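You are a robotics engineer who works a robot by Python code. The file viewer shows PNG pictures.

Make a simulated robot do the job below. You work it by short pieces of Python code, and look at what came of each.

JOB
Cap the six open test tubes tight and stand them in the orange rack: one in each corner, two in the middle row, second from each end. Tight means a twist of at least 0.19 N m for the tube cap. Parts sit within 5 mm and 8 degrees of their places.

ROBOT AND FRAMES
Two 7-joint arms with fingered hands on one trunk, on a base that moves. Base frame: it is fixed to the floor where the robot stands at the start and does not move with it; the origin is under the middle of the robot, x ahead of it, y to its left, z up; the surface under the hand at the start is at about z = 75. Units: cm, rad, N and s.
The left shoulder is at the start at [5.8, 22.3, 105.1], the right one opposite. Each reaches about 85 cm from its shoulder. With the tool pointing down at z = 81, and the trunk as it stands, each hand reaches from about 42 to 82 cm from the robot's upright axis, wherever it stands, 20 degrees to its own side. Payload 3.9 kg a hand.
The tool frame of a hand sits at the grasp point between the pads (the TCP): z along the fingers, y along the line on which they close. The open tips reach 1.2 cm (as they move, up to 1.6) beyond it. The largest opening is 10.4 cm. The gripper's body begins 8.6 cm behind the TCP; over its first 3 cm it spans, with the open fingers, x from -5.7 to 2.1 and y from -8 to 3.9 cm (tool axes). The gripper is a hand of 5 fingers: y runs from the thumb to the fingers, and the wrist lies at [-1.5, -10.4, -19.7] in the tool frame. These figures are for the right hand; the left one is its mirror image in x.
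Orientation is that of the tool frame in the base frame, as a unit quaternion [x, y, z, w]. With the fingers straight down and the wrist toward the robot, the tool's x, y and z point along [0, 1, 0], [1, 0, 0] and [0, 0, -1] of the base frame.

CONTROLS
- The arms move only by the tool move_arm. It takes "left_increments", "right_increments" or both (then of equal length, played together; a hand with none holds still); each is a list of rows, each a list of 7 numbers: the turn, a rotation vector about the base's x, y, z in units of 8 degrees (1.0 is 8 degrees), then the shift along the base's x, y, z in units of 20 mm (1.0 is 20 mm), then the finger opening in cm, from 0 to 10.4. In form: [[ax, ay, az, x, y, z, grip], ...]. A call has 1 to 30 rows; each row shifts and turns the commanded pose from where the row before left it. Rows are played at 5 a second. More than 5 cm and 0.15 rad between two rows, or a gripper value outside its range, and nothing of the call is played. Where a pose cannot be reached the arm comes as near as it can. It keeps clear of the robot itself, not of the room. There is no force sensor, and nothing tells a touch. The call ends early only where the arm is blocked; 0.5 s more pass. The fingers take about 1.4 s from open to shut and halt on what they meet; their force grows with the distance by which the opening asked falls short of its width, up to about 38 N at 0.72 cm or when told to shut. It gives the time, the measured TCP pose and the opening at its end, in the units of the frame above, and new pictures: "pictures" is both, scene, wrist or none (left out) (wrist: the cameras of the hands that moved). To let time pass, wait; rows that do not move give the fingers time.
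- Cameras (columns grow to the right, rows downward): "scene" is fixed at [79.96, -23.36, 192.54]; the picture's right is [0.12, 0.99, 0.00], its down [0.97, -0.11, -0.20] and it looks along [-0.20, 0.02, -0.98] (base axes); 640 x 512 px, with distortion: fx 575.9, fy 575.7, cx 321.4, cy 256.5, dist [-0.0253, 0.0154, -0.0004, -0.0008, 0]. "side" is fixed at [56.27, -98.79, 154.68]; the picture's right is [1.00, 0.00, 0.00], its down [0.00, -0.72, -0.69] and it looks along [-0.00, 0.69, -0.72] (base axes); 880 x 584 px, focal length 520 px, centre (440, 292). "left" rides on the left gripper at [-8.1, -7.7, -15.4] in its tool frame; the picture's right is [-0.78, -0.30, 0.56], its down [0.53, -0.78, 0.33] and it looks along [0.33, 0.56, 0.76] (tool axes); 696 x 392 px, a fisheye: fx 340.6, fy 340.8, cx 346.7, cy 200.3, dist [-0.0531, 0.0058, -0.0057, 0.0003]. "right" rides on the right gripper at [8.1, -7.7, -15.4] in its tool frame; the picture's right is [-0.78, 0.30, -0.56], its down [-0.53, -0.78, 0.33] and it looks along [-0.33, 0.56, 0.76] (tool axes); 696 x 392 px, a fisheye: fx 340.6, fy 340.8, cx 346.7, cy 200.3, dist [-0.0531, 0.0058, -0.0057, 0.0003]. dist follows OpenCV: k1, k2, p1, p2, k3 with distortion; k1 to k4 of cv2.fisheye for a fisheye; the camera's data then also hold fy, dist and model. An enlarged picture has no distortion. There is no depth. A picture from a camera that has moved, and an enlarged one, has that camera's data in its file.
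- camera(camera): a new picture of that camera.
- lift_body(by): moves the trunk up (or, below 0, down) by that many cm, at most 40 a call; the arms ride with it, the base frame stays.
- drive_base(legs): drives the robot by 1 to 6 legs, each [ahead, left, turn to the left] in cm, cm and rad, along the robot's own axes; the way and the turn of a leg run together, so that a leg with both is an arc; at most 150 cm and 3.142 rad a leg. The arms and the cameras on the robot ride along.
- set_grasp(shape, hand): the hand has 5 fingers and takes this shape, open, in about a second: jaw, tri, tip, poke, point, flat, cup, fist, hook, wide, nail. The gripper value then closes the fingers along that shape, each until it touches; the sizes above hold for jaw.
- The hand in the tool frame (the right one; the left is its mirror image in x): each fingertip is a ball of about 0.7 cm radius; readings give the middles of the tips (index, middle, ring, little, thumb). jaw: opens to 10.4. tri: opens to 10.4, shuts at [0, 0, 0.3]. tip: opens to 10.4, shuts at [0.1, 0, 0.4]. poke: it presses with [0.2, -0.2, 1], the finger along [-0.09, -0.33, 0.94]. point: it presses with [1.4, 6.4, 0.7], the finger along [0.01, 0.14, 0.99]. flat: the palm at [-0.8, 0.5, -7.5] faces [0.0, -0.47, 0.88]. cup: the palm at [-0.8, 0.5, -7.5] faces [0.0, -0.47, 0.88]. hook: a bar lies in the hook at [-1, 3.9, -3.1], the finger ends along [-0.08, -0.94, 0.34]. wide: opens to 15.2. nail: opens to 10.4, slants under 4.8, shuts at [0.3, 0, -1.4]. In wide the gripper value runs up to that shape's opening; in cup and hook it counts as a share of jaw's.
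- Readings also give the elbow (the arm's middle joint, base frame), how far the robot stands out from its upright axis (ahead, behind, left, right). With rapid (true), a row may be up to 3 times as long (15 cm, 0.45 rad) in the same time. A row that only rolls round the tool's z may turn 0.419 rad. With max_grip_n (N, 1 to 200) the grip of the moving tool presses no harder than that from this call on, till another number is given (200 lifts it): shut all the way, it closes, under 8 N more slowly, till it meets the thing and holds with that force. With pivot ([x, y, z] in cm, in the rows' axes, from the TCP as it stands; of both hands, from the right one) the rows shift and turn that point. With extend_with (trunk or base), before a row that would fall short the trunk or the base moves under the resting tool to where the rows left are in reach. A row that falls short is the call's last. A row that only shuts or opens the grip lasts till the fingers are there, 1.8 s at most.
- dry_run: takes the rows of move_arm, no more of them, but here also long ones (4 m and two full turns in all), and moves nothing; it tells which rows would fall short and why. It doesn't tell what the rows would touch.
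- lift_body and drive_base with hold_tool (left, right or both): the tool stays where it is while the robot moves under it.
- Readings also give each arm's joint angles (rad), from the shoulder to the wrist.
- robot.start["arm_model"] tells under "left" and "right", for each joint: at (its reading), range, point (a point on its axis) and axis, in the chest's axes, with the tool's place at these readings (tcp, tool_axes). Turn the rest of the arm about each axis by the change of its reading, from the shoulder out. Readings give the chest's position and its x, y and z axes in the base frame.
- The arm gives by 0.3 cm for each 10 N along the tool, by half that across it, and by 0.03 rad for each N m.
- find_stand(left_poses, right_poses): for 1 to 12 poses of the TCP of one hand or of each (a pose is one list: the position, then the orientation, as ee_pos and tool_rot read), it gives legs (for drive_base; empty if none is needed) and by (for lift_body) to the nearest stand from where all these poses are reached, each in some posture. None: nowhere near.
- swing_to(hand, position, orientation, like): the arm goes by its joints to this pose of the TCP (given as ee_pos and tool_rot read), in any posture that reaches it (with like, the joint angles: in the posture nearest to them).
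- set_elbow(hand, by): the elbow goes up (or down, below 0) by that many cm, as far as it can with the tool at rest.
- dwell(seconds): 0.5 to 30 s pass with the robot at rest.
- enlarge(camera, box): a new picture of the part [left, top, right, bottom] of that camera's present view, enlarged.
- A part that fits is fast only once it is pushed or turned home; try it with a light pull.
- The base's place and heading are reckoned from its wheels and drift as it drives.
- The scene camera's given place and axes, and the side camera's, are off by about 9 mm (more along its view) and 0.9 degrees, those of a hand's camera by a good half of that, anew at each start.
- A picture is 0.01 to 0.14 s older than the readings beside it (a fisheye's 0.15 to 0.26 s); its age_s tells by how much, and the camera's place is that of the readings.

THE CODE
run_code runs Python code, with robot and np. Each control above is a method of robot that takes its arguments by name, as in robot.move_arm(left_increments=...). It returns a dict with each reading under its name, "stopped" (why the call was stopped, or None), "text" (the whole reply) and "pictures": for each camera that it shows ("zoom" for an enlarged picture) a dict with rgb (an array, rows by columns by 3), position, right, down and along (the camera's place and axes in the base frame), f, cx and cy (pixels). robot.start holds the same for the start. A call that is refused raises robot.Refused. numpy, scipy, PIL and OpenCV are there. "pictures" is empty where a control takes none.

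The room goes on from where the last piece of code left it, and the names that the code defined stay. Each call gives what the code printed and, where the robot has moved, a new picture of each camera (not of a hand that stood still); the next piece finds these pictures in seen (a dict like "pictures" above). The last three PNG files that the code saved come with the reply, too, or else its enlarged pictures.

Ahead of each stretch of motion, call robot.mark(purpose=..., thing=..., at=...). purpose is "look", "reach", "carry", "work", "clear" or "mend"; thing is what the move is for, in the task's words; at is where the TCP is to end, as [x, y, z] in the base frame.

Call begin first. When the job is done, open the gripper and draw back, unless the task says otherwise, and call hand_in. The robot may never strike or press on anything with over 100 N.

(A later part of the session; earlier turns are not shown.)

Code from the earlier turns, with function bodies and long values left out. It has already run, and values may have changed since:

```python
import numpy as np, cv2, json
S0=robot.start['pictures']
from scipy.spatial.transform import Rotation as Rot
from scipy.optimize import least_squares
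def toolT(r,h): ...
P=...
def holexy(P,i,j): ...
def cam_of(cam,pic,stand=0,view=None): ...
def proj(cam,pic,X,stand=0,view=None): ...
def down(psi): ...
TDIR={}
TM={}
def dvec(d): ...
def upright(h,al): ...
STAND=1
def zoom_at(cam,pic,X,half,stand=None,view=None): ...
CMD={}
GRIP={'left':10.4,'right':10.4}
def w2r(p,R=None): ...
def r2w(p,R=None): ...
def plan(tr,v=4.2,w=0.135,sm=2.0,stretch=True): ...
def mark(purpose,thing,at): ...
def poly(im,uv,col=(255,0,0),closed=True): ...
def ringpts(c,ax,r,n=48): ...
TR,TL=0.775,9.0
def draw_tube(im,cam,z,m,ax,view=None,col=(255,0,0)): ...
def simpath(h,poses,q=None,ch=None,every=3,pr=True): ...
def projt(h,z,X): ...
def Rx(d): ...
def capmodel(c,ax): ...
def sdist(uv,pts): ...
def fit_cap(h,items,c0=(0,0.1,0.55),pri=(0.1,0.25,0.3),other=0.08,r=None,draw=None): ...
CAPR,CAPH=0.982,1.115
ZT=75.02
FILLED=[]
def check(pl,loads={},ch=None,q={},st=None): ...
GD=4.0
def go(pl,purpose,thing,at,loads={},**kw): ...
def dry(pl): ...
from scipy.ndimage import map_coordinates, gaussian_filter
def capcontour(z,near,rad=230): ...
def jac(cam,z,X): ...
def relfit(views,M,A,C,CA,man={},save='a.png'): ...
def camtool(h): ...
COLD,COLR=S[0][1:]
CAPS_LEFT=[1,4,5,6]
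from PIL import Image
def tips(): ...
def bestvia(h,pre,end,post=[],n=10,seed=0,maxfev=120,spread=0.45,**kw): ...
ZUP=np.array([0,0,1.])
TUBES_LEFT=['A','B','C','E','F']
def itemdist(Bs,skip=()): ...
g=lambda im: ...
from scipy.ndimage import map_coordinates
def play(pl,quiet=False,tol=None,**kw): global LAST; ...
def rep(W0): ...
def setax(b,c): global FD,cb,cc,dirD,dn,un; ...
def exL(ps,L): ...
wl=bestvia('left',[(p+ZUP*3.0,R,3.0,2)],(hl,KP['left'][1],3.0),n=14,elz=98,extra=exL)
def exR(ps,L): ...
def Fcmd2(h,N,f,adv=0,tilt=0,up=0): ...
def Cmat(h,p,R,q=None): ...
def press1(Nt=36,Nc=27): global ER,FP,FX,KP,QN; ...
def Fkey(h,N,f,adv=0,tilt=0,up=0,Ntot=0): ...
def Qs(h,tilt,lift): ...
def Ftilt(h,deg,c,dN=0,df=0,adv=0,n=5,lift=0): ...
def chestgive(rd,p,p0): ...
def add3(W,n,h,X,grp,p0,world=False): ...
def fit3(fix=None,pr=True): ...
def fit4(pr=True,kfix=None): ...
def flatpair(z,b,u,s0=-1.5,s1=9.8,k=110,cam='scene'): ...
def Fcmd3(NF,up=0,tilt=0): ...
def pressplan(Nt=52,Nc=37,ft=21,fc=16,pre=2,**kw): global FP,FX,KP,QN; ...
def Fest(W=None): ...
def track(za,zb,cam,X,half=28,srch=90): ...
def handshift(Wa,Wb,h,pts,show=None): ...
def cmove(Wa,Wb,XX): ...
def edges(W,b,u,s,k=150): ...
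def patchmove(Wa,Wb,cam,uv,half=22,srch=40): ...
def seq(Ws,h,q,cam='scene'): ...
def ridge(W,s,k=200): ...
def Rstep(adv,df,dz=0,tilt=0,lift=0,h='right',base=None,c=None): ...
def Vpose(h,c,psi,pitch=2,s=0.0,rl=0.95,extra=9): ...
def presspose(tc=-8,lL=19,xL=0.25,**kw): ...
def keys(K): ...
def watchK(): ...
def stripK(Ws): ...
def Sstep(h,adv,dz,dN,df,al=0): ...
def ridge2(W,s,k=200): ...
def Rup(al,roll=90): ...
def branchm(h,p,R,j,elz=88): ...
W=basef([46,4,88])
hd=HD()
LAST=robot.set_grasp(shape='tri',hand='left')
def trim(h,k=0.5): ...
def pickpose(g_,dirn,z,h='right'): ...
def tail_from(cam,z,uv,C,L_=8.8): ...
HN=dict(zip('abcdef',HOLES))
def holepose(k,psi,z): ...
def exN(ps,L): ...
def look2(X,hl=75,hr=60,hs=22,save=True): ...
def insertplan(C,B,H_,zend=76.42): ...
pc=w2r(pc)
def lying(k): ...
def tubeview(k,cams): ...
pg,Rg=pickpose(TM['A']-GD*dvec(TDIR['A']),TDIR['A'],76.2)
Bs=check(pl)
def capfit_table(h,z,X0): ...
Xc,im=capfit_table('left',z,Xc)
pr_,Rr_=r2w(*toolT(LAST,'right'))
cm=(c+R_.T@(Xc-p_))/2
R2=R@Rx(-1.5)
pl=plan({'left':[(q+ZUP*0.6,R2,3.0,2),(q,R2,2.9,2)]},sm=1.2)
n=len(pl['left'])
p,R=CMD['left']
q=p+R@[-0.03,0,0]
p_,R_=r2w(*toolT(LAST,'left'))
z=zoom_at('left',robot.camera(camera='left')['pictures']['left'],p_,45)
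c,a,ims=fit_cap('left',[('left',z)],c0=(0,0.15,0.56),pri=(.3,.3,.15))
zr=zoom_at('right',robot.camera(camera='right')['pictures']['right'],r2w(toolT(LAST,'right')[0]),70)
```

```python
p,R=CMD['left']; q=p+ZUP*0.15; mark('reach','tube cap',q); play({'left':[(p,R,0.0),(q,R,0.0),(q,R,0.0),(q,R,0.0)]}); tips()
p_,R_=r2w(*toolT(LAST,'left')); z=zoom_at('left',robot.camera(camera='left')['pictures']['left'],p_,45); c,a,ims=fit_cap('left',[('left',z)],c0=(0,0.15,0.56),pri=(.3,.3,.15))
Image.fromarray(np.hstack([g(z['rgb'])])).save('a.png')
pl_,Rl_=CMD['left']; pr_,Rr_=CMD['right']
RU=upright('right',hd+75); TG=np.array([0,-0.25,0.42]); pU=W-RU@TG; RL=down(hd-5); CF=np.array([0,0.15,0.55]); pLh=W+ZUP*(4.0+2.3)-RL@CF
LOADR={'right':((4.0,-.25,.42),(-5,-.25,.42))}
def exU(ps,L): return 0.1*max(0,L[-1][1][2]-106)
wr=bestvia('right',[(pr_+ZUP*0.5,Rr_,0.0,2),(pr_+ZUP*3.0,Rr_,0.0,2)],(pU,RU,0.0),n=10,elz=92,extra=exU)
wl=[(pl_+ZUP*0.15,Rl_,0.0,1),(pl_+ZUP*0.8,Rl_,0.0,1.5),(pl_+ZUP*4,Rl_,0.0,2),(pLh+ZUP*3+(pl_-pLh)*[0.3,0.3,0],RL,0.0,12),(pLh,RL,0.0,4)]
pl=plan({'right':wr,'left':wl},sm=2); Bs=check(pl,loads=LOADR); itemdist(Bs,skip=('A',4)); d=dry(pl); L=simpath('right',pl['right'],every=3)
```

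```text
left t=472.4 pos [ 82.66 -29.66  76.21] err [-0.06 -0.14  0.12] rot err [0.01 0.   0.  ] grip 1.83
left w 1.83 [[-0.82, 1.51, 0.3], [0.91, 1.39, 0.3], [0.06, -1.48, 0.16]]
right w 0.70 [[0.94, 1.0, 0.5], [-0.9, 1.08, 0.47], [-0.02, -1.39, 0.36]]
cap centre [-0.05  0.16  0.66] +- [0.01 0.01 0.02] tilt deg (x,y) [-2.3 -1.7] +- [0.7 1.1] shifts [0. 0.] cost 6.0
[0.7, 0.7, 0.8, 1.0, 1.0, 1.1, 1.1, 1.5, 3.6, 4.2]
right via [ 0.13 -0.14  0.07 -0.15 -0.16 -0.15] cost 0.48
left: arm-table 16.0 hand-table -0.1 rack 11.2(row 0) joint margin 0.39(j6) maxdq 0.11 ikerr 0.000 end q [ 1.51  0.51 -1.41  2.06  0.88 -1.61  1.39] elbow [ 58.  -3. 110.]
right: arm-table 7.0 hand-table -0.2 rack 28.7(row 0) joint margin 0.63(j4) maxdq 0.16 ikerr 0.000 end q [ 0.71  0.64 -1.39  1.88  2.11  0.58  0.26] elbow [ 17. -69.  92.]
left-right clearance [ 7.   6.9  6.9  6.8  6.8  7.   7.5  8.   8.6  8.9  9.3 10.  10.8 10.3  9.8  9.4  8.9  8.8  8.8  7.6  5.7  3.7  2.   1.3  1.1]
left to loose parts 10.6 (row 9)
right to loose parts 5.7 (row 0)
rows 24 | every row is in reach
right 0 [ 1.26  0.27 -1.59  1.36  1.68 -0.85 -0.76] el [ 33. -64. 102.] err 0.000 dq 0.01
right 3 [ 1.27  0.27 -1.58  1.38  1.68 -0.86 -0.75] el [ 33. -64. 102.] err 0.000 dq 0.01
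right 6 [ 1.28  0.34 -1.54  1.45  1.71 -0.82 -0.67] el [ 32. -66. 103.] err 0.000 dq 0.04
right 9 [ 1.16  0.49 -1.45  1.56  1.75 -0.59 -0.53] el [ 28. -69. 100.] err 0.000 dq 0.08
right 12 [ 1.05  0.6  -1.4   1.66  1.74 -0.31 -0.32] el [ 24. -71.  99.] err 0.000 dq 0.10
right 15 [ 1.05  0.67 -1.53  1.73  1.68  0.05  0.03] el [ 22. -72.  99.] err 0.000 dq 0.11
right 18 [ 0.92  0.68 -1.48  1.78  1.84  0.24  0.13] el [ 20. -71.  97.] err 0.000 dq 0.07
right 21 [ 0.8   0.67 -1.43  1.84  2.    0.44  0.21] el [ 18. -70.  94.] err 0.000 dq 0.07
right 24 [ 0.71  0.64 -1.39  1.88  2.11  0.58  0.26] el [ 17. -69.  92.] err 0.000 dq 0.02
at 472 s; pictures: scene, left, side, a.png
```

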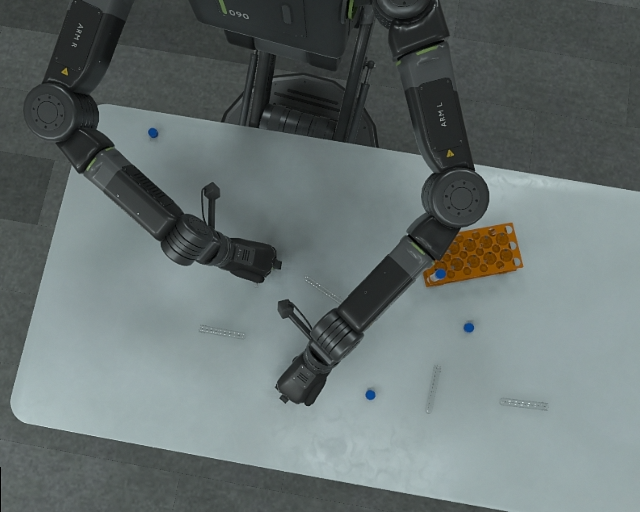

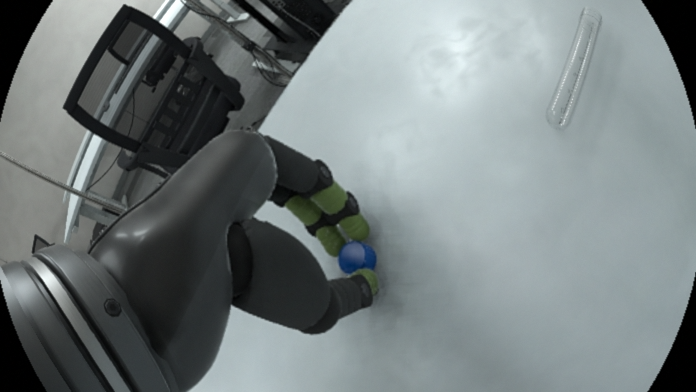

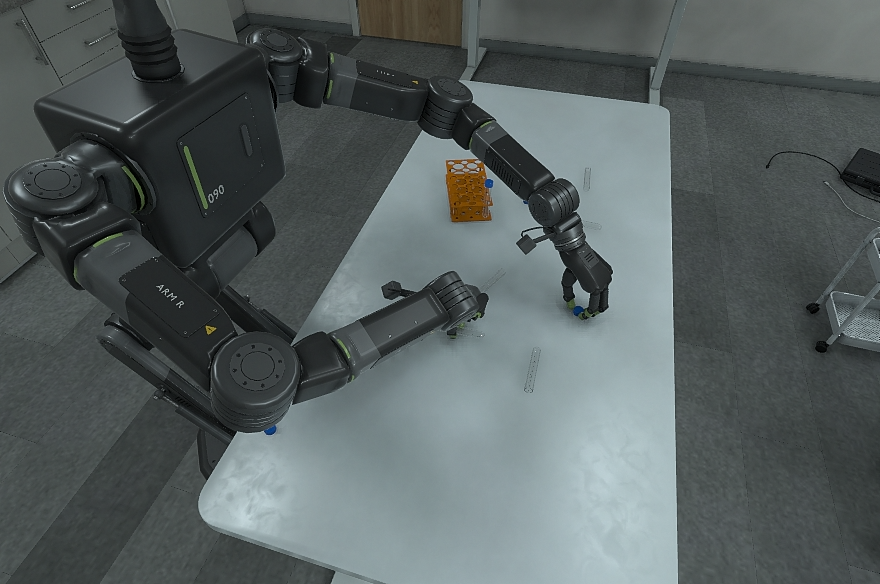

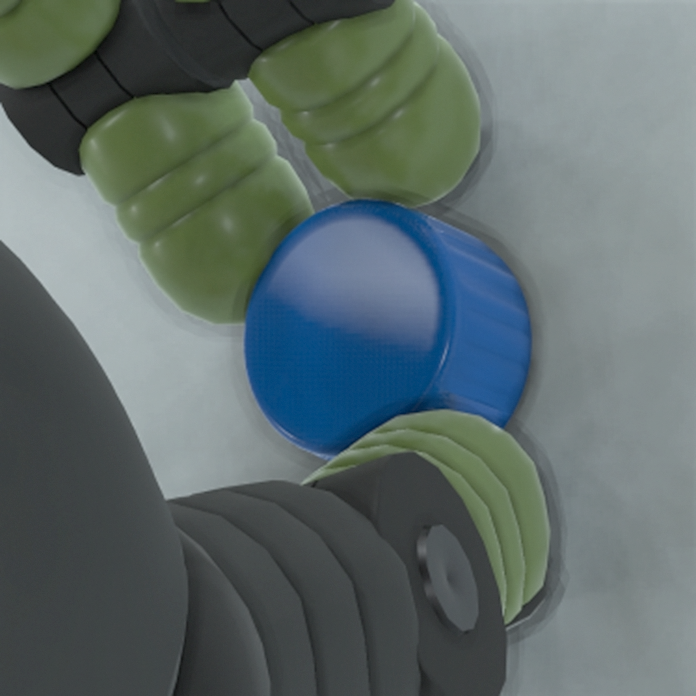

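```python
import time, inspect
import linecache,re
ks=sorted([k for k in linecache.cache if re.fullmatch(r'code\d+',k)],key=lambda s:int(s[4:]))
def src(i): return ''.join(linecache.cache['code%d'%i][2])
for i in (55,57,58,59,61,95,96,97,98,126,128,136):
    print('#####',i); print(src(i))
```

```text
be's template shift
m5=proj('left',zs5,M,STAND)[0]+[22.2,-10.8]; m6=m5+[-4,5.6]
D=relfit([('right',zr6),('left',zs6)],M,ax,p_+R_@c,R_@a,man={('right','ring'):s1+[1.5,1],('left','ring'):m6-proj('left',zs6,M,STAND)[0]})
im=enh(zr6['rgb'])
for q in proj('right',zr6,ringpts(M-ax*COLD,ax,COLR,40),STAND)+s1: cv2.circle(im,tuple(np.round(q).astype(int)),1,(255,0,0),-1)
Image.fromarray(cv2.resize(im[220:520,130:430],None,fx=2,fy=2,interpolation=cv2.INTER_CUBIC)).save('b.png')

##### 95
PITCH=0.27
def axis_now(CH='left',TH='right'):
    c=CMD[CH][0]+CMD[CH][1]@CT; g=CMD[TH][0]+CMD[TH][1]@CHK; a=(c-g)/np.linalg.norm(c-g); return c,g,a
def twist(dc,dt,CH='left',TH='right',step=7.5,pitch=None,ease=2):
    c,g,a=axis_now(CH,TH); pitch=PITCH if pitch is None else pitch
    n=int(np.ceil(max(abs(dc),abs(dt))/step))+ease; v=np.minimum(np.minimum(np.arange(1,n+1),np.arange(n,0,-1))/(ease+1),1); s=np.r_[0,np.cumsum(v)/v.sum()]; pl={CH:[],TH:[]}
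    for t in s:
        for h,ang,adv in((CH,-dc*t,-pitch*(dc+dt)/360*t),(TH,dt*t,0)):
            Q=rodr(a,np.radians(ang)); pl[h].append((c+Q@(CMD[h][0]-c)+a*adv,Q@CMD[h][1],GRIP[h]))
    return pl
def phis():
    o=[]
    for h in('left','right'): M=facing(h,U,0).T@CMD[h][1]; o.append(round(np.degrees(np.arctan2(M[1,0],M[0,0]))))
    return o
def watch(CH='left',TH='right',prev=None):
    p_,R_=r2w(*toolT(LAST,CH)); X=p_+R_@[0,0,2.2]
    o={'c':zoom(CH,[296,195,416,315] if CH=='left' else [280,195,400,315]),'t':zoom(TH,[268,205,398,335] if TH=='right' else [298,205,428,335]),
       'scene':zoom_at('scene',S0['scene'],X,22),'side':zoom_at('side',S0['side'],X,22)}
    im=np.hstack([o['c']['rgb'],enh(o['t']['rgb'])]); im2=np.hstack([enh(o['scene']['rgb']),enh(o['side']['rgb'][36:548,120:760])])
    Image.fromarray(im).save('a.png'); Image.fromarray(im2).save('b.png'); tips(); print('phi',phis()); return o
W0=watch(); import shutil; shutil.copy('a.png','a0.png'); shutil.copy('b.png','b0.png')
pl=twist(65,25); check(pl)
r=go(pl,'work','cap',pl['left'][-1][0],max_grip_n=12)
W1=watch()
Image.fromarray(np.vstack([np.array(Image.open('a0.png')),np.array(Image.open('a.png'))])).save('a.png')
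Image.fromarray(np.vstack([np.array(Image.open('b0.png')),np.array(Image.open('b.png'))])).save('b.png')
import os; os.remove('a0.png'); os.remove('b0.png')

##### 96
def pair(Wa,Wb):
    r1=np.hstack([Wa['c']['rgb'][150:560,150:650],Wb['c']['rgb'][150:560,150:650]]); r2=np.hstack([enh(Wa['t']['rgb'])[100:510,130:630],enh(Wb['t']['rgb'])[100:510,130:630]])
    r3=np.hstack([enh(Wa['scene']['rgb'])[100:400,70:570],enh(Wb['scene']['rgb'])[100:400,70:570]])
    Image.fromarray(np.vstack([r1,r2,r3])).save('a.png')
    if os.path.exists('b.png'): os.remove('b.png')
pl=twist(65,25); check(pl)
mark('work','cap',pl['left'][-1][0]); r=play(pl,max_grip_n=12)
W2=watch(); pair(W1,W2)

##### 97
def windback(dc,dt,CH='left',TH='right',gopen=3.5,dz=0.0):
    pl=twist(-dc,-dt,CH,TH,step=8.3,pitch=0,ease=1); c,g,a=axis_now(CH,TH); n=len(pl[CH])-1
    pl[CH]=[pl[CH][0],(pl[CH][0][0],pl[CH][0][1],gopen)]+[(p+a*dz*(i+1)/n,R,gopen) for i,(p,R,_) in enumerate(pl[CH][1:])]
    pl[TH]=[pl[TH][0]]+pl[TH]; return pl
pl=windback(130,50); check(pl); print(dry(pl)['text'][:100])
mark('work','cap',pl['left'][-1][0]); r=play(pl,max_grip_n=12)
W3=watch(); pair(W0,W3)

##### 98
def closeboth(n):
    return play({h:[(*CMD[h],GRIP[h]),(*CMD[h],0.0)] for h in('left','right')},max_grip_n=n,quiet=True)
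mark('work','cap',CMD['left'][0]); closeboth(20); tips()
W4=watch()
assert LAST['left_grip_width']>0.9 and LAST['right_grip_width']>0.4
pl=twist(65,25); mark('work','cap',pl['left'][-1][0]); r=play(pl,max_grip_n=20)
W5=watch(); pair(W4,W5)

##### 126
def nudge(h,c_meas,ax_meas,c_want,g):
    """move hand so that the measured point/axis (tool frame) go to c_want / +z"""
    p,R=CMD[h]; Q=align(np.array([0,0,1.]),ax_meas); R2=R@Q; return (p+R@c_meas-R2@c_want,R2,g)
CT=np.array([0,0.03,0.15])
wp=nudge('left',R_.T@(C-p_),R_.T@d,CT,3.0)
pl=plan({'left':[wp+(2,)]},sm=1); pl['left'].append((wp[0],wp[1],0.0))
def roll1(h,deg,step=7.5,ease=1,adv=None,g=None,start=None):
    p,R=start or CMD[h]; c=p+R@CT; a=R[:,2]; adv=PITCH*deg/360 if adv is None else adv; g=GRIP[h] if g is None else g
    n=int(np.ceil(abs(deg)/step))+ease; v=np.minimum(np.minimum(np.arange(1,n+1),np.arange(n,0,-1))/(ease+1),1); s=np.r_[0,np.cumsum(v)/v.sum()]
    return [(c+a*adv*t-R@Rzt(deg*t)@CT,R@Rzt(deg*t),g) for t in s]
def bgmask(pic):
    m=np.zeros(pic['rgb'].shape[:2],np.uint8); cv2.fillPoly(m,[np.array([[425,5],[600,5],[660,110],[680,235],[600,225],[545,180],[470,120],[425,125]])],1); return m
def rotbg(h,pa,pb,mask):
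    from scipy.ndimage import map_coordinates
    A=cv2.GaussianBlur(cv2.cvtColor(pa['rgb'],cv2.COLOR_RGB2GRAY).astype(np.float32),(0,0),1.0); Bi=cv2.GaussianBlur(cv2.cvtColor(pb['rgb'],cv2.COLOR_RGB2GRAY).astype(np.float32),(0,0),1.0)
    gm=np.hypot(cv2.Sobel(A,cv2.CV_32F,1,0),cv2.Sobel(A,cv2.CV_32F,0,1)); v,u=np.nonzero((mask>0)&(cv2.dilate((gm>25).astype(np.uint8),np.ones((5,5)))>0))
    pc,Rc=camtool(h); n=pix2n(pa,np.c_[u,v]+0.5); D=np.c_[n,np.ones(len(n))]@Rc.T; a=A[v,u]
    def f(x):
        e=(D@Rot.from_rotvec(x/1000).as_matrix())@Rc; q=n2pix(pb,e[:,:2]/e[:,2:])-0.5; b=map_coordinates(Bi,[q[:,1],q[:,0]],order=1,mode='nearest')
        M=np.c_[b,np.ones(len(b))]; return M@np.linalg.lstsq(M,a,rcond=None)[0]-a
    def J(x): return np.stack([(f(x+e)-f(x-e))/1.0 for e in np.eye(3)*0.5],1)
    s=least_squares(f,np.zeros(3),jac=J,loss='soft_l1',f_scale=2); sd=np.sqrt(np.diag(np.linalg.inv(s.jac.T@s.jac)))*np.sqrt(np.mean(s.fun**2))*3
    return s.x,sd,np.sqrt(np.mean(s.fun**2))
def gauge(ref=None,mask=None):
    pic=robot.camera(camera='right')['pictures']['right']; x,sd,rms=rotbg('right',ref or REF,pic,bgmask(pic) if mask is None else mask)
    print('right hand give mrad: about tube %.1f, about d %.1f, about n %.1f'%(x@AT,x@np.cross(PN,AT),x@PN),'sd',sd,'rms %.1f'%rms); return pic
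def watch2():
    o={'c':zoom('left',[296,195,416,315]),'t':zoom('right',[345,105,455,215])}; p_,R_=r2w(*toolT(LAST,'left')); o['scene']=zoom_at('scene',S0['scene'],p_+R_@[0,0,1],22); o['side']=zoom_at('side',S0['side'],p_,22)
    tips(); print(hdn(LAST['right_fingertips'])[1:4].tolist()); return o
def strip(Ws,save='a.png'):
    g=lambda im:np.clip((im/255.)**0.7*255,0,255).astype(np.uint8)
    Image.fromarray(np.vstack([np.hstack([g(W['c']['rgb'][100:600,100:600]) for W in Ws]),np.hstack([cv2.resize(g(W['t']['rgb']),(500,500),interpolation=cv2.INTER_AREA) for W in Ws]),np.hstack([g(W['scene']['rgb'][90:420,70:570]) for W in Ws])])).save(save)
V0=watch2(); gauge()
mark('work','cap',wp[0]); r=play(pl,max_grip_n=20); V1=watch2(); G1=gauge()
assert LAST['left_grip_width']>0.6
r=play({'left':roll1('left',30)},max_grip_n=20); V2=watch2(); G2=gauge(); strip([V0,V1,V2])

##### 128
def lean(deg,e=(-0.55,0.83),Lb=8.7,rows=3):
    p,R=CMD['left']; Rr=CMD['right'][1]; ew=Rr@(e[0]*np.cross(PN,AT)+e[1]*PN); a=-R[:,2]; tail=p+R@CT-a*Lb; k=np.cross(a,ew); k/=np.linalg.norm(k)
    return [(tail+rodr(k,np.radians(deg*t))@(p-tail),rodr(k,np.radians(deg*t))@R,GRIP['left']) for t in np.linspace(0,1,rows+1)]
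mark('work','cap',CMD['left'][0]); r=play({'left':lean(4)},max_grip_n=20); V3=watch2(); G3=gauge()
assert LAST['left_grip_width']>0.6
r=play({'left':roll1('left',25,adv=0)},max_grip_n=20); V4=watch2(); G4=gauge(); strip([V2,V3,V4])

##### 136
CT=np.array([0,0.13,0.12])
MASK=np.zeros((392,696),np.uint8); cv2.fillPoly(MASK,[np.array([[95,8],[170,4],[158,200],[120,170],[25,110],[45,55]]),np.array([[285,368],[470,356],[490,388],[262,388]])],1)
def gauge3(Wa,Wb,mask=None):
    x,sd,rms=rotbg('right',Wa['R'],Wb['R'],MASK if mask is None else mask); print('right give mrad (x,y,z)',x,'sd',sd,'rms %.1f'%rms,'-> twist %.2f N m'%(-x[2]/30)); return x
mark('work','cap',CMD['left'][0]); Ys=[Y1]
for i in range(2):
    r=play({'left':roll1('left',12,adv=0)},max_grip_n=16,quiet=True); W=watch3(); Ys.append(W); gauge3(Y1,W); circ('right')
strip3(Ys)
at 472 s; pictures: none, as the robot has not moved
```

```python
TUBES_LEFT.remove('A'); CAPS_LEFT.remove(4)
r=go(pl,'carry','test tube and its cap',pLh); tips()
M0=r2w(W+ZUP*4.0,np.eye(3))[0]
Z=look2(M0+ZUP*0.8,hl=70,hr=70,hs=16)
print(LAST['left_joints'] if 'left_joints' in LAST else [k for k in LAST])
```

```text
rows 24 | every row is in reach
right t=478.4 pos [ 58.05 -38.27  87.89] err [-0.01  0.12 -0.11] rot err [0.01 0.01 0.  ] grip 0.70
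left t=478.4 pos [ 57.93 -37.98  94.74] err [-0.06 -0.14 -0.11] rot err [ 0.  0. -0.] grip 1.38
left w 1.38 [[-0.8, 1.43, 0.39], [0.76, 1.34, 0.35], [-0.14, -1.5, 0.24]]
right w 0.70 [[0.98, 0.97, 0.45], [-0.77, 1.06, 0.33], [-0.05, -1.5, 0.23]]
['stopped', 'text', 'time', 'left_ee_pos', 'left_tool_rot', 'left_grip_width', 'left_shape', 'left_fingertips', 'left_joint angles', 'left_elbow', 'right_ee_pos', 'right_tool_rot', 'right_grip_width', 'right_shape', 'right_fingertips', 'right_joint angles', 'right_elbow', "left joints allow a turn about the tool's z of", "right joints allow a turn about the tool's z of", 'trunk travel left (down, up)', 'robot x, y, heading', 'stands out', 'chest position', 'chest axes', 'pictures']
at 478 s; pictures: scene, right, left, side, a.png, b.png
```

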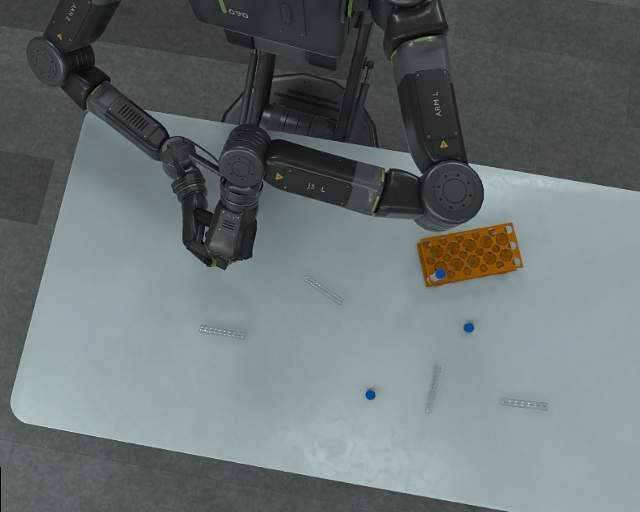

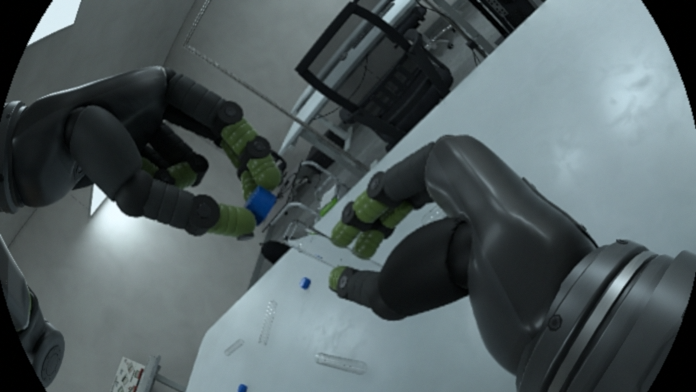

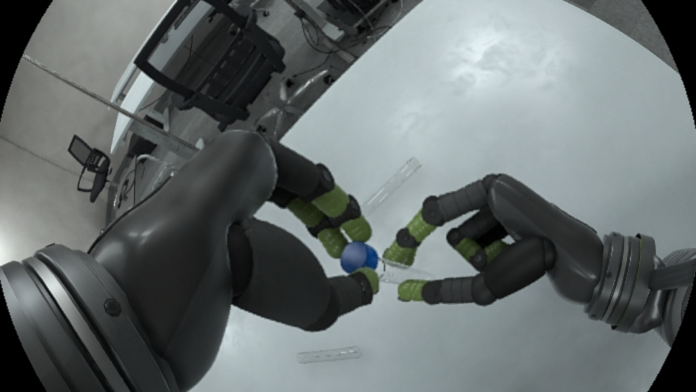

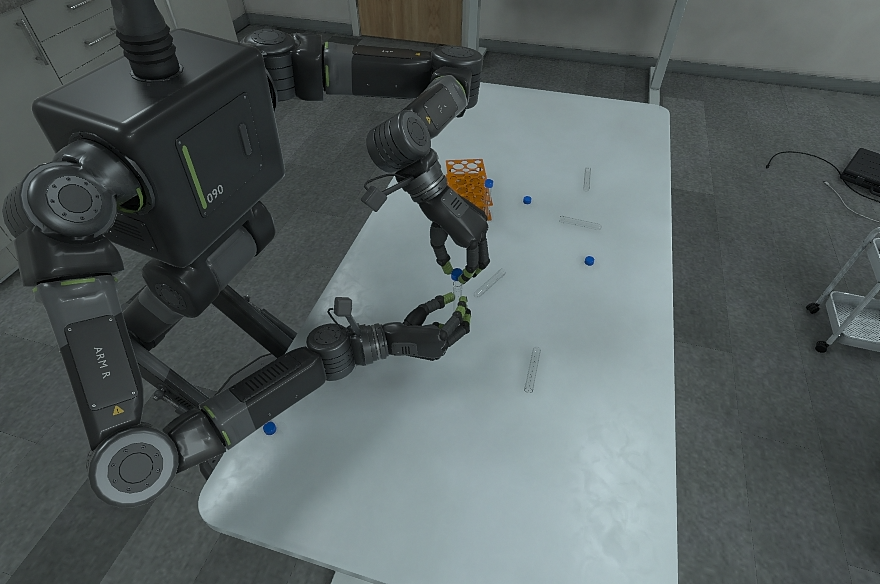

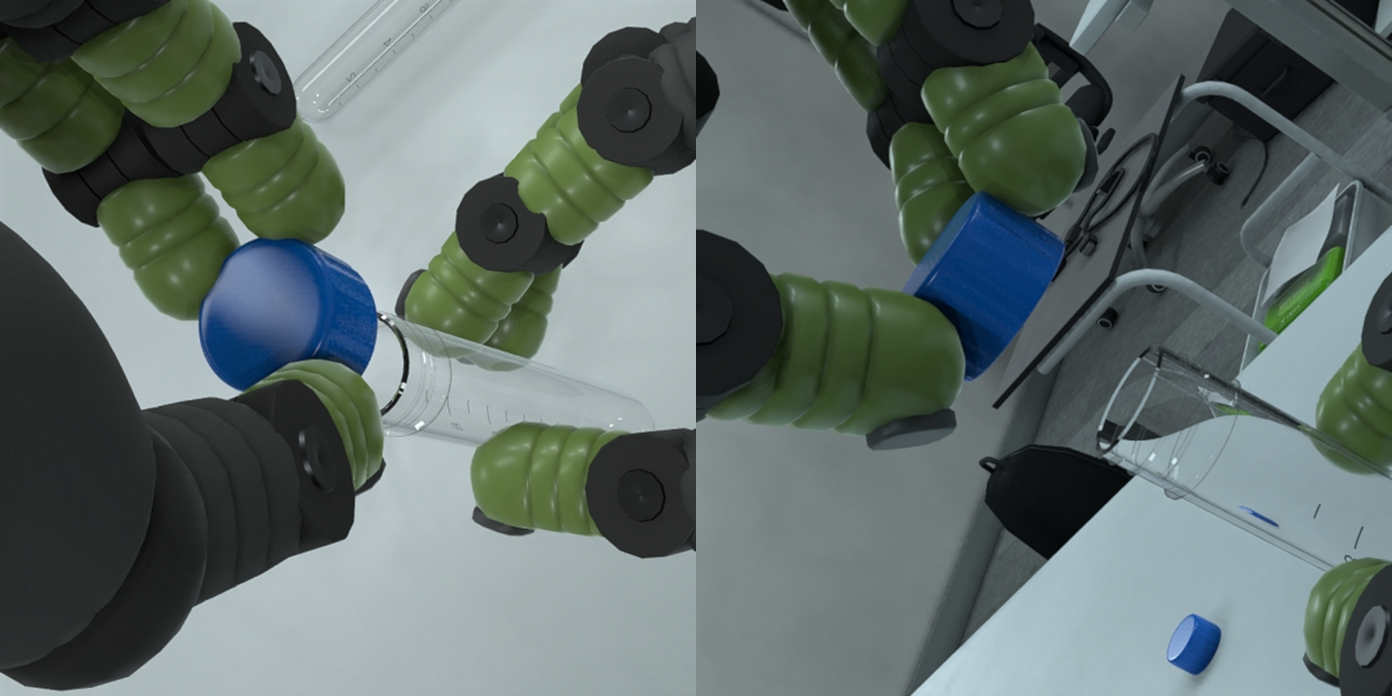

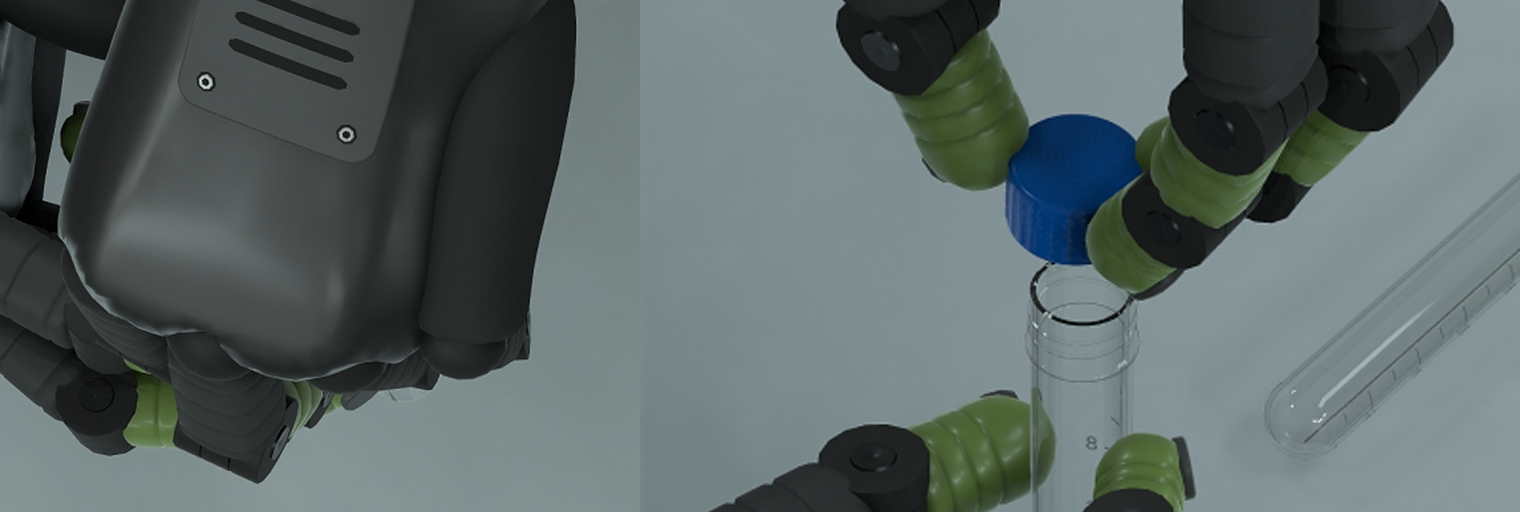

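```python
c,a,ims=fit_cap('left',[('left',Z['left']),('right',Z['right']),('side',Z['side'])],c0=(0,0.15,0.66),pri=(.3,.3,.3),other=0.2)
Image.fromarray(np.hstack([g(i) for i in ims])).save('a.png')
p_,R_=r2w(*toolT(LAST,'left')); C=p_+R_@c; CA=R_@a; print('C',C,CA)
pr_,Rr_=r2w(*toolT(LAST,'right')); M=pr_+Rr_@(TG+[4,0,0]); A=Rr_[:,0]; print('M',M,A)
print(TR,COLD,COLR)
```

```text
cap centre [0.07 0.29 1.13] +- [0.02 0.02 0.05] tilt deg (x,y) [-0.9  1.4] +- [0.3 0.3] shifts [ 0.   -0.   -0.6  -0.16 -0.3  -0.54] cost 1667.9
C [ 58.42 -38.02  93.6 ] [ 0.02 -0.03  1.  ]
M [ 58.34 -37.79  91.89] [ 0.01 -0.01  1.  ]
0.775 1.22 0.74
at 478 s; pictures: a.png
```

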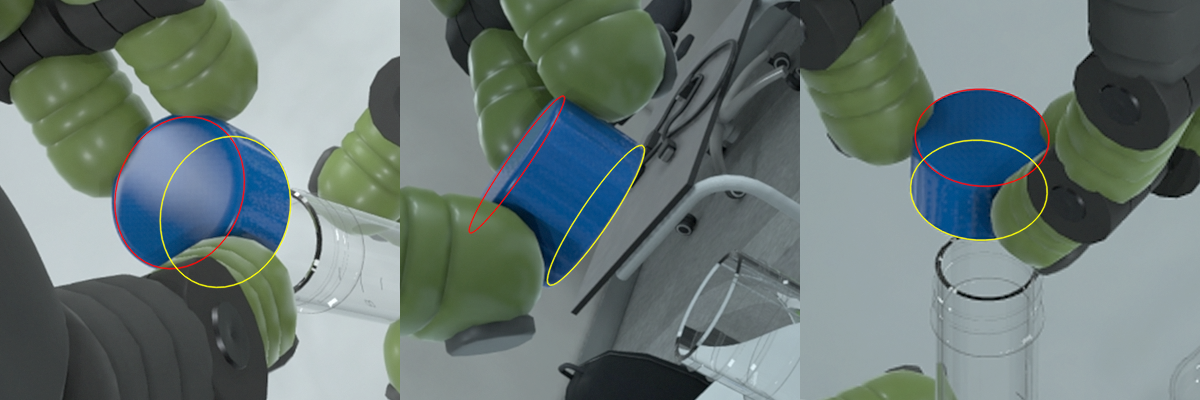

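```python
def ringfit(cam,z,M,A,uv0=None,rng=10,mode='dark'):
    s0=np.zeros(2) if uv0 is None else np.array(uv0,float)-proj(cam,z,M,STAND)[0]
    im=z['rgb'].astype(float); G=gaussian_filter(im.mean(-1),0.8)
    bad=(((im[...,2]-im[...,0]>0.42*im[...,2])&(im[...,2]>35))|((im[...,1]>im[...,2]+14)&(im[...,1]>im[...,0]+10))).astype(np.uint8); bad=cv2.dilate(bad,np.ones((3,3))).astype(float)
    Us=[proj(cam,z,ringpts(M,A,r,120),STAND) for r in(TR-0.04,TR+0.03,TR-0.11)]
    def sc(s):
        v=[map_coordinates(G,(u+s)[:,::-1].T,order=1) for u in Us]; ok=map_coordinates(bad,(Us[0]+s)[:,::-1].T,order=0)<.5
        return (np.maximum(np.minimum(v[1],v[2])-v[0],0)*ok).sum()
    v,a,b=max((sc(s0+[a,b]),a,b) for a in range(-rng,rng+1,2) for b in range(-rng,rng+1,2))
    v,a,b=max((sc(s0+[x,y]),x,y) for x in np.arange(a-2,a+2.1,.5) for y in np.arange(b-2,b+2.1,.5))
    return s0+[a,b]
man={('side','ring'):ringfit('side',Z['side'],M,A,(440.5,328)),('left','ring'):ringfit('left',Z['left'],M,A,(360,362),16),('right','ring'):np.array([431,398])-proj('right',Z['right'],M,STAND)[0]}
D=relfit([(k,Z[k]) for k in('left','right','side')],M,A,C,CA,man=man)
im=Z['left']['rgb'].copy(); im2=Z['right']['rgb'].copy(); draw_tube(im,'left',Z['left'],M,A); draw_tube(im2,'right',Z['right'],M,A); Image.fromarray(np.hstack([im,im2])).save('b.png')
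```

```text
left cap shift [-19.6  18.9] ring shift [-8.5 23.4]
right cap shift [-45.1 -12.3] ring shift [-5.  13.7]
side cap shift [-20.8 -38. ] ring shift [ -5.4 -10.4]
correction [-0.21 -0.1   0.62] resid px [ 1.2 -1.  -2.3  1.6  1.5  1.8] | rim - mouth [-0.14 -0.31  1.78] gap 1.78 lateral [-0.15 -0.29 -0.  ]
at 478 s; pictures: a.png, b.png
```

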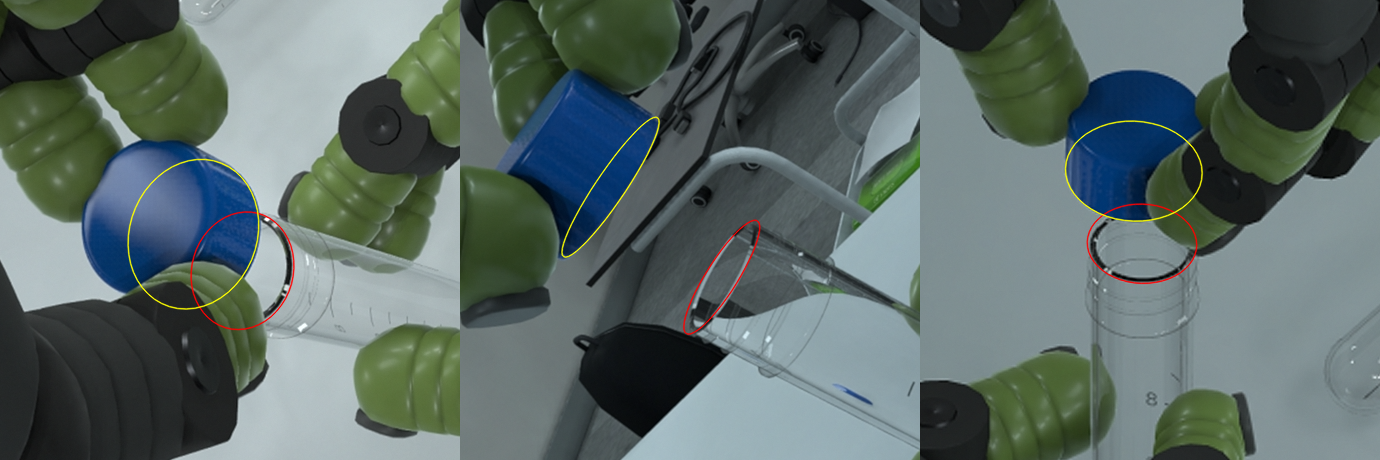

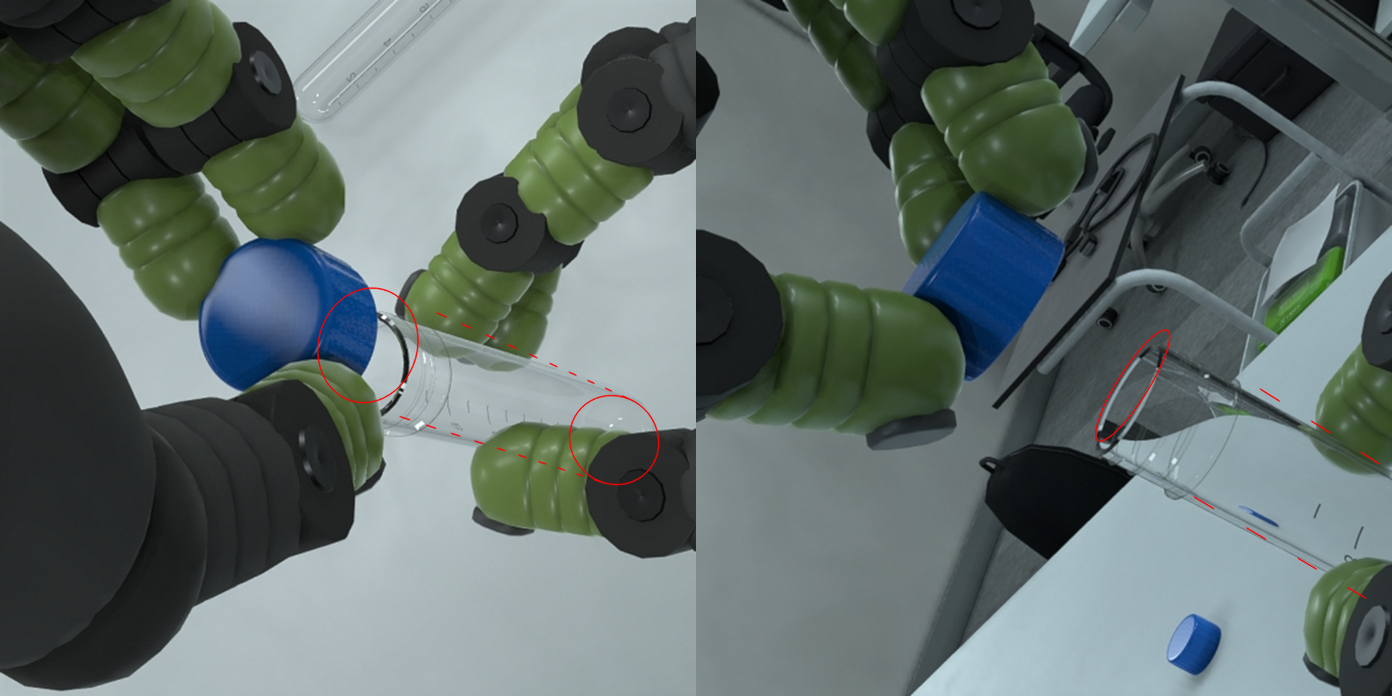

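```python
print(proj('left',Z['left'],C,STAND),projt('left',Z['left'],c[None]))
pc,Rc=camtool('left'); print(p_+R_@pc, cam_of('left',Z['left'],STAND,None)[0])
pc,Rc=camtool('right'); print(pr_+Rr_@pc, cam_of('right',Z['right'],STAND,None)[0])
r=robot.camera(camera='left'); print([k for k in r]); print(r.get('left_ee_pos'),LAST['left_ee_pos'],r.get('right_ee_pos'),LAST['right_ee_pos'])
```

```text
[[305.61 301.69]] [[287.48 323.54]]
[ 47.7  -41.39 110.12] [ 47.71 -41.1  110.26]
[ 41.92 -45.94  96.35] [ 41.91 -46.02  96.43]
['stopped', 'text', 'taken', 'pictures']
None [57.93, -37.98, 94.74] None [58.05, -38.27, 87.89]
at 478 s; pictures: none, as the robot has not moved
```

```python
def settled(h,pic=None):
    pic=robot.camera(camera=h)['pictures'][h] if pic is None else pic
    p,Rc_=cam_of(h,pic,STAND,None); pc,Rc=camtool(h); R=Rc_@Rc.T; return p-R@pc,R
for h in('left','right'):
    p,R=settled(h); pc,Rc=r2w(*CMD[h]); print(h,p-pc,Rot.from_matrix(R@Rc.T).as_rotvec())
T0=M-A*TL
Y={'right':zoom_at('right',robot.camera(camera='right')['pictures']['right'],T0,45),'side':zoom_at('side',S0['side'],M-A*5,30)}
im=Y['right']['rgb'].copy(); im2=Y['side']['rgb'].copy(); draw_tube(im,'right',Y['right'],M,A); draw_tube(im2,'side',Y['side'],M,A)
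Image.fromarray(np.hstack([g(im)[56:640],g(im2)])).save('a.png')
```

```text
left [-0.09  0.19  0.02] [ 0.  0. -0.]
right [0.   0.02 0.01] [ 0.01  0.   -0.  ]
at 478 s; pictures: a.png
```

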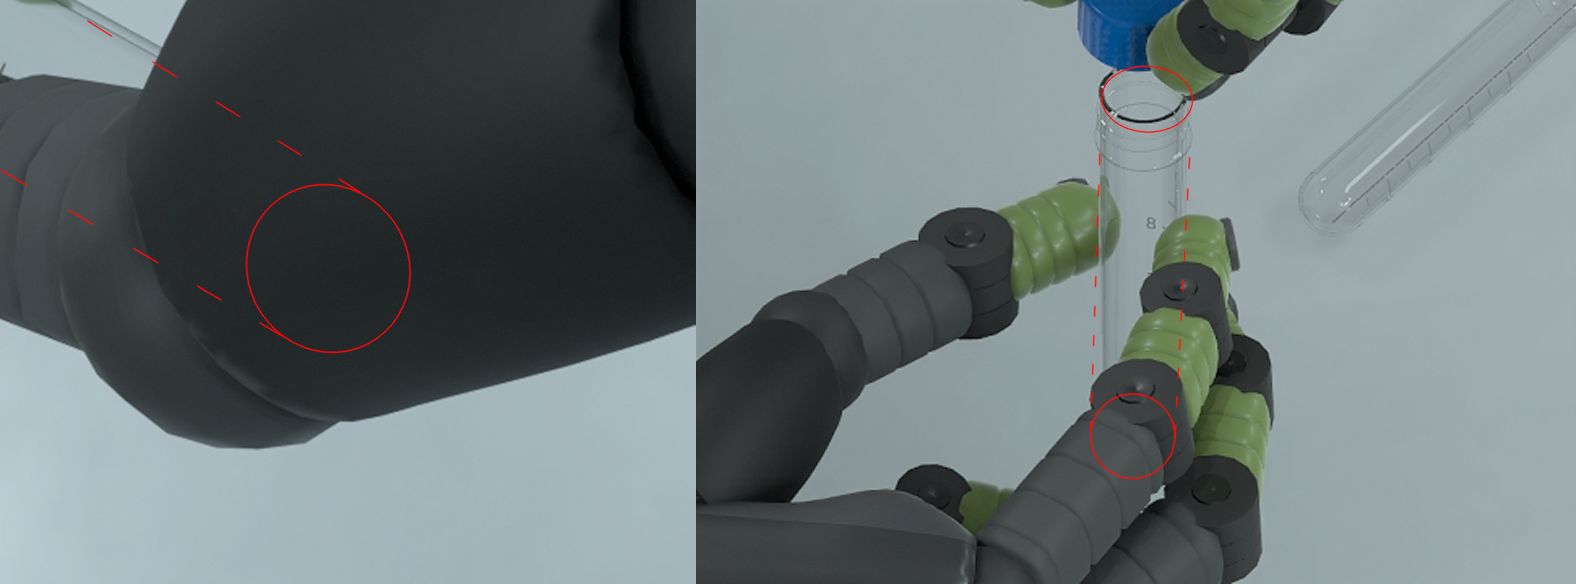

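```python
def edge_scan(cam,z,M,A,s,ts,rng=16,r=TR):
    """for each side and depth t: normal offsets (px) profile of edge strength; returns best line (offset at first, last t)"""
    p,_=cam_of(cam,z,STAND,None); w=(M-p)-((M-p)@A)*A; d=np.linalg.norm(w); w/=d; sv=np.cross(A,w); sn=r/d
    im=z['rgb'].astype(float); G=gaussian_filter(im.mean(-1),0.8); gy,gx=np.gradient(G)
    bad=((im[...,1]>im[...,2]+12)&(im[...,1]>im[...,0]+8))|(im.max(-1)<75)|((im[...,2]-im[...,0]>0.42*im[...,2])); bad=cv2.dilate(bad.astype(np.uint8),np.ones((7,7))).astype(float)
    E=[proj(cam,z,np.array([M+r*(sg*sv*np.sqrt(1-sn*sn)-w*sn)-A*t for t in ts]),STAND)+s for sg in(1,-1)]
    tv=E[0][-1]-E[0][0]; n=np.array([tv[1],-tv[0]])/np.linalg.norm(tv); k=(np.array(ts)/ts[-1])[:,None]
    def sc(a,b):
        tot=0
        for e in E:
            q=(e+n*(a+b*k))[:,::-1].T; v=np.abs(map_coordinates(gx,q,order=1)*n[0]+map_coordinates(gy,q,order=1)*n[1]); ok=map_coordinates(bad,q,order=0,cval=1)<.5; tot+=(np.minimum(v,5)*ok).sum()
        return tot
    v,a,b=max((sc(a,b),a,b) for a in np.arange(-3,3.1,0.5) for b in np.arange(-rng*2,rng*2+.1,0.5))
    return n,a,b,[e+n*(a+b*k) for e in E]
def axisfit(views,M,A,shifts,save='a.png'):
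    e1=np.cross(A,[0,1,0]); e1/=np.linalg.norm(e1); e2=np.cross(A,e1); Js=[];bs=[];ims=[]
    for cam,z in views:
        ts=np.arange(1.5,8.5,0.04); n,a,b,E=edge_scan(cam,z,M,A,shifts[cam],ts)
        J=n@jac(cam,z,M-A*ts[-1]); Js.append([-J@e1*ts[-1],-J@e2*ts[-1]]); bs.append(b); print(cam,a,b)
        im=g(z['rgb'].copy())
        for e in E:
            for q in e[::6]: cv2.circle(im,tuple(np.round(q).astype(int)),1,(255,0,0),-1)
        ims.append(cv2.resize(im,None,fx=584/im.shape[0],fy=584/im.shape[0])[:,-584:] if cam!='side' else im[:,150:734])
    x=np.linalg.lstsq(np.array(Js),np.array(bs),rcond=None)[0]; A2=A+x[0]*e1+x[1]*e2; A2/=np.linalg.norm(A2); print('axis deg',np.degrees(A2[:2]).round(1),'resid',(np.array(Js)@x-bs).round(1))
    Image.fromarray(np.hstack(ims)).save(save); return A2
sh={'left':man[('left','ring')],'right':man[('right','ring')],'side':ringfit('side',Y['side'],M,A,(447,92))}
A2=axisfit([('left',Z['left']),('right',Z['right']),('side',Y['side'])],M,A,sh)
```

```text
left -1.5 28.5
right 3.0 32.0
side 0.0 16.0
axis deg [-1.5  2.1] resid [-2.4  2.  -0.4]
at 478 s; pictures: a.png
```

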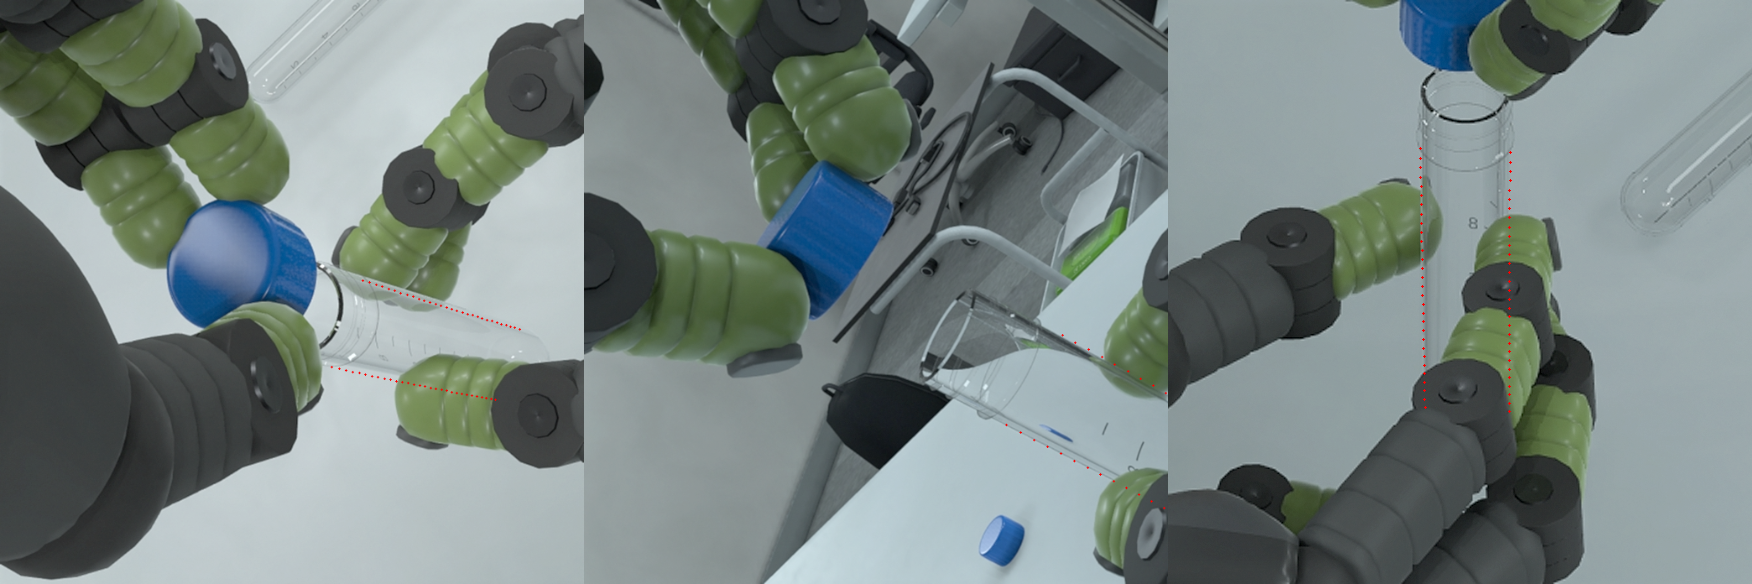

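```python
def fake(h,pic=None):
    p,R=w2r(*settled(h,pic)); return {h+'_ee_pos':p,h+'_tool_rot':Rot.from_matrix(R).as_quat()}
def capcontour(z,near,rad=230):
    im=cv2.GaussianBlur(z['rgb'].astype(np.float32),(0,0),0.6); b=(im[...,2]-im[...,0])/np.maximum(im[...,2],1)
    m=((b>0.45)&(im[...,2]>35)&(im[...,2]>im[...,1]+8)); shine=(im[...,2]-im[...,1]>14)&(im[...,2]-im[...,0]>18)
    shine=cv2.morphologyEx(shine.astype(np.uint8),cv2.MORPH_ERODE,np.ones((3,3)))>0
    m=cv2.morphologyEx((m|shine).astype(np.uint8),cv2.MORPH_CLOSE,np.ones((3,3)))
    n,lab,st,ce=cv2.connectedComponentsWithStats(m); ok=[i for i in range(1,n) if st[i,4]>100 and np.linalg.norm(ce[i]-near)<rad]
    if not ok: return None
    big=max(st[i,4] for i in ok); ok=[i for i in ok if st[i,4]>0.08*big]
    c=np.vstack([max(cv2.findContours((lab==i).astype(np.uint8),cv2.RETR_EXTERNAL,cv2.CHAIN_APPROX_NONE)[0],key=len)[:,0] for i in ok])
    occ=(((im[...,1]>im[...,2]+10)&(im[...,1]>im[...,0]+6))|(im.max(-1)<36)).astype(np.uint8); occ=cv2.dilate(occ,np.ones((11,11)))
    c=c[::3]; return c.astype(float),occ[c[:,1],c[:,0]]==0
rl=fake('left')
c,a,ims=fit_cap('left',[('left',Z['left']),('right',Z['right']),('side',Z['side'])],c0=(0,0.15,0.6),pri=(.3,.3,.3),other=0.05,r=rl)
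for (cam,im) in zip(('left','right','side'),ims): pass
pts,fr=capcontour(Z['left'],np.array([288,323])); im=Z['left']['rgb'].copy()
for q,f in zip(pts,fr): cv2.circle(im,tuple(q.astype(int)),1,(255,0,0) if f else (255,255,0),-1)
Image.fromarray(np.hstack([g(i) for i in ims]+[im[120:520,90:490]])).save('a.png')
```

```text
cap centre [-0.1   0.14  0.76] +- [0.02 0.02 0.04] tilt deg (x,y) [-2.2  1.4] +- [0.3 0.3] shifts [-0.    0.    0.07 -0.19 -0.06 -0.01] cost 11.0
at 478 s; pictures: a.png
```

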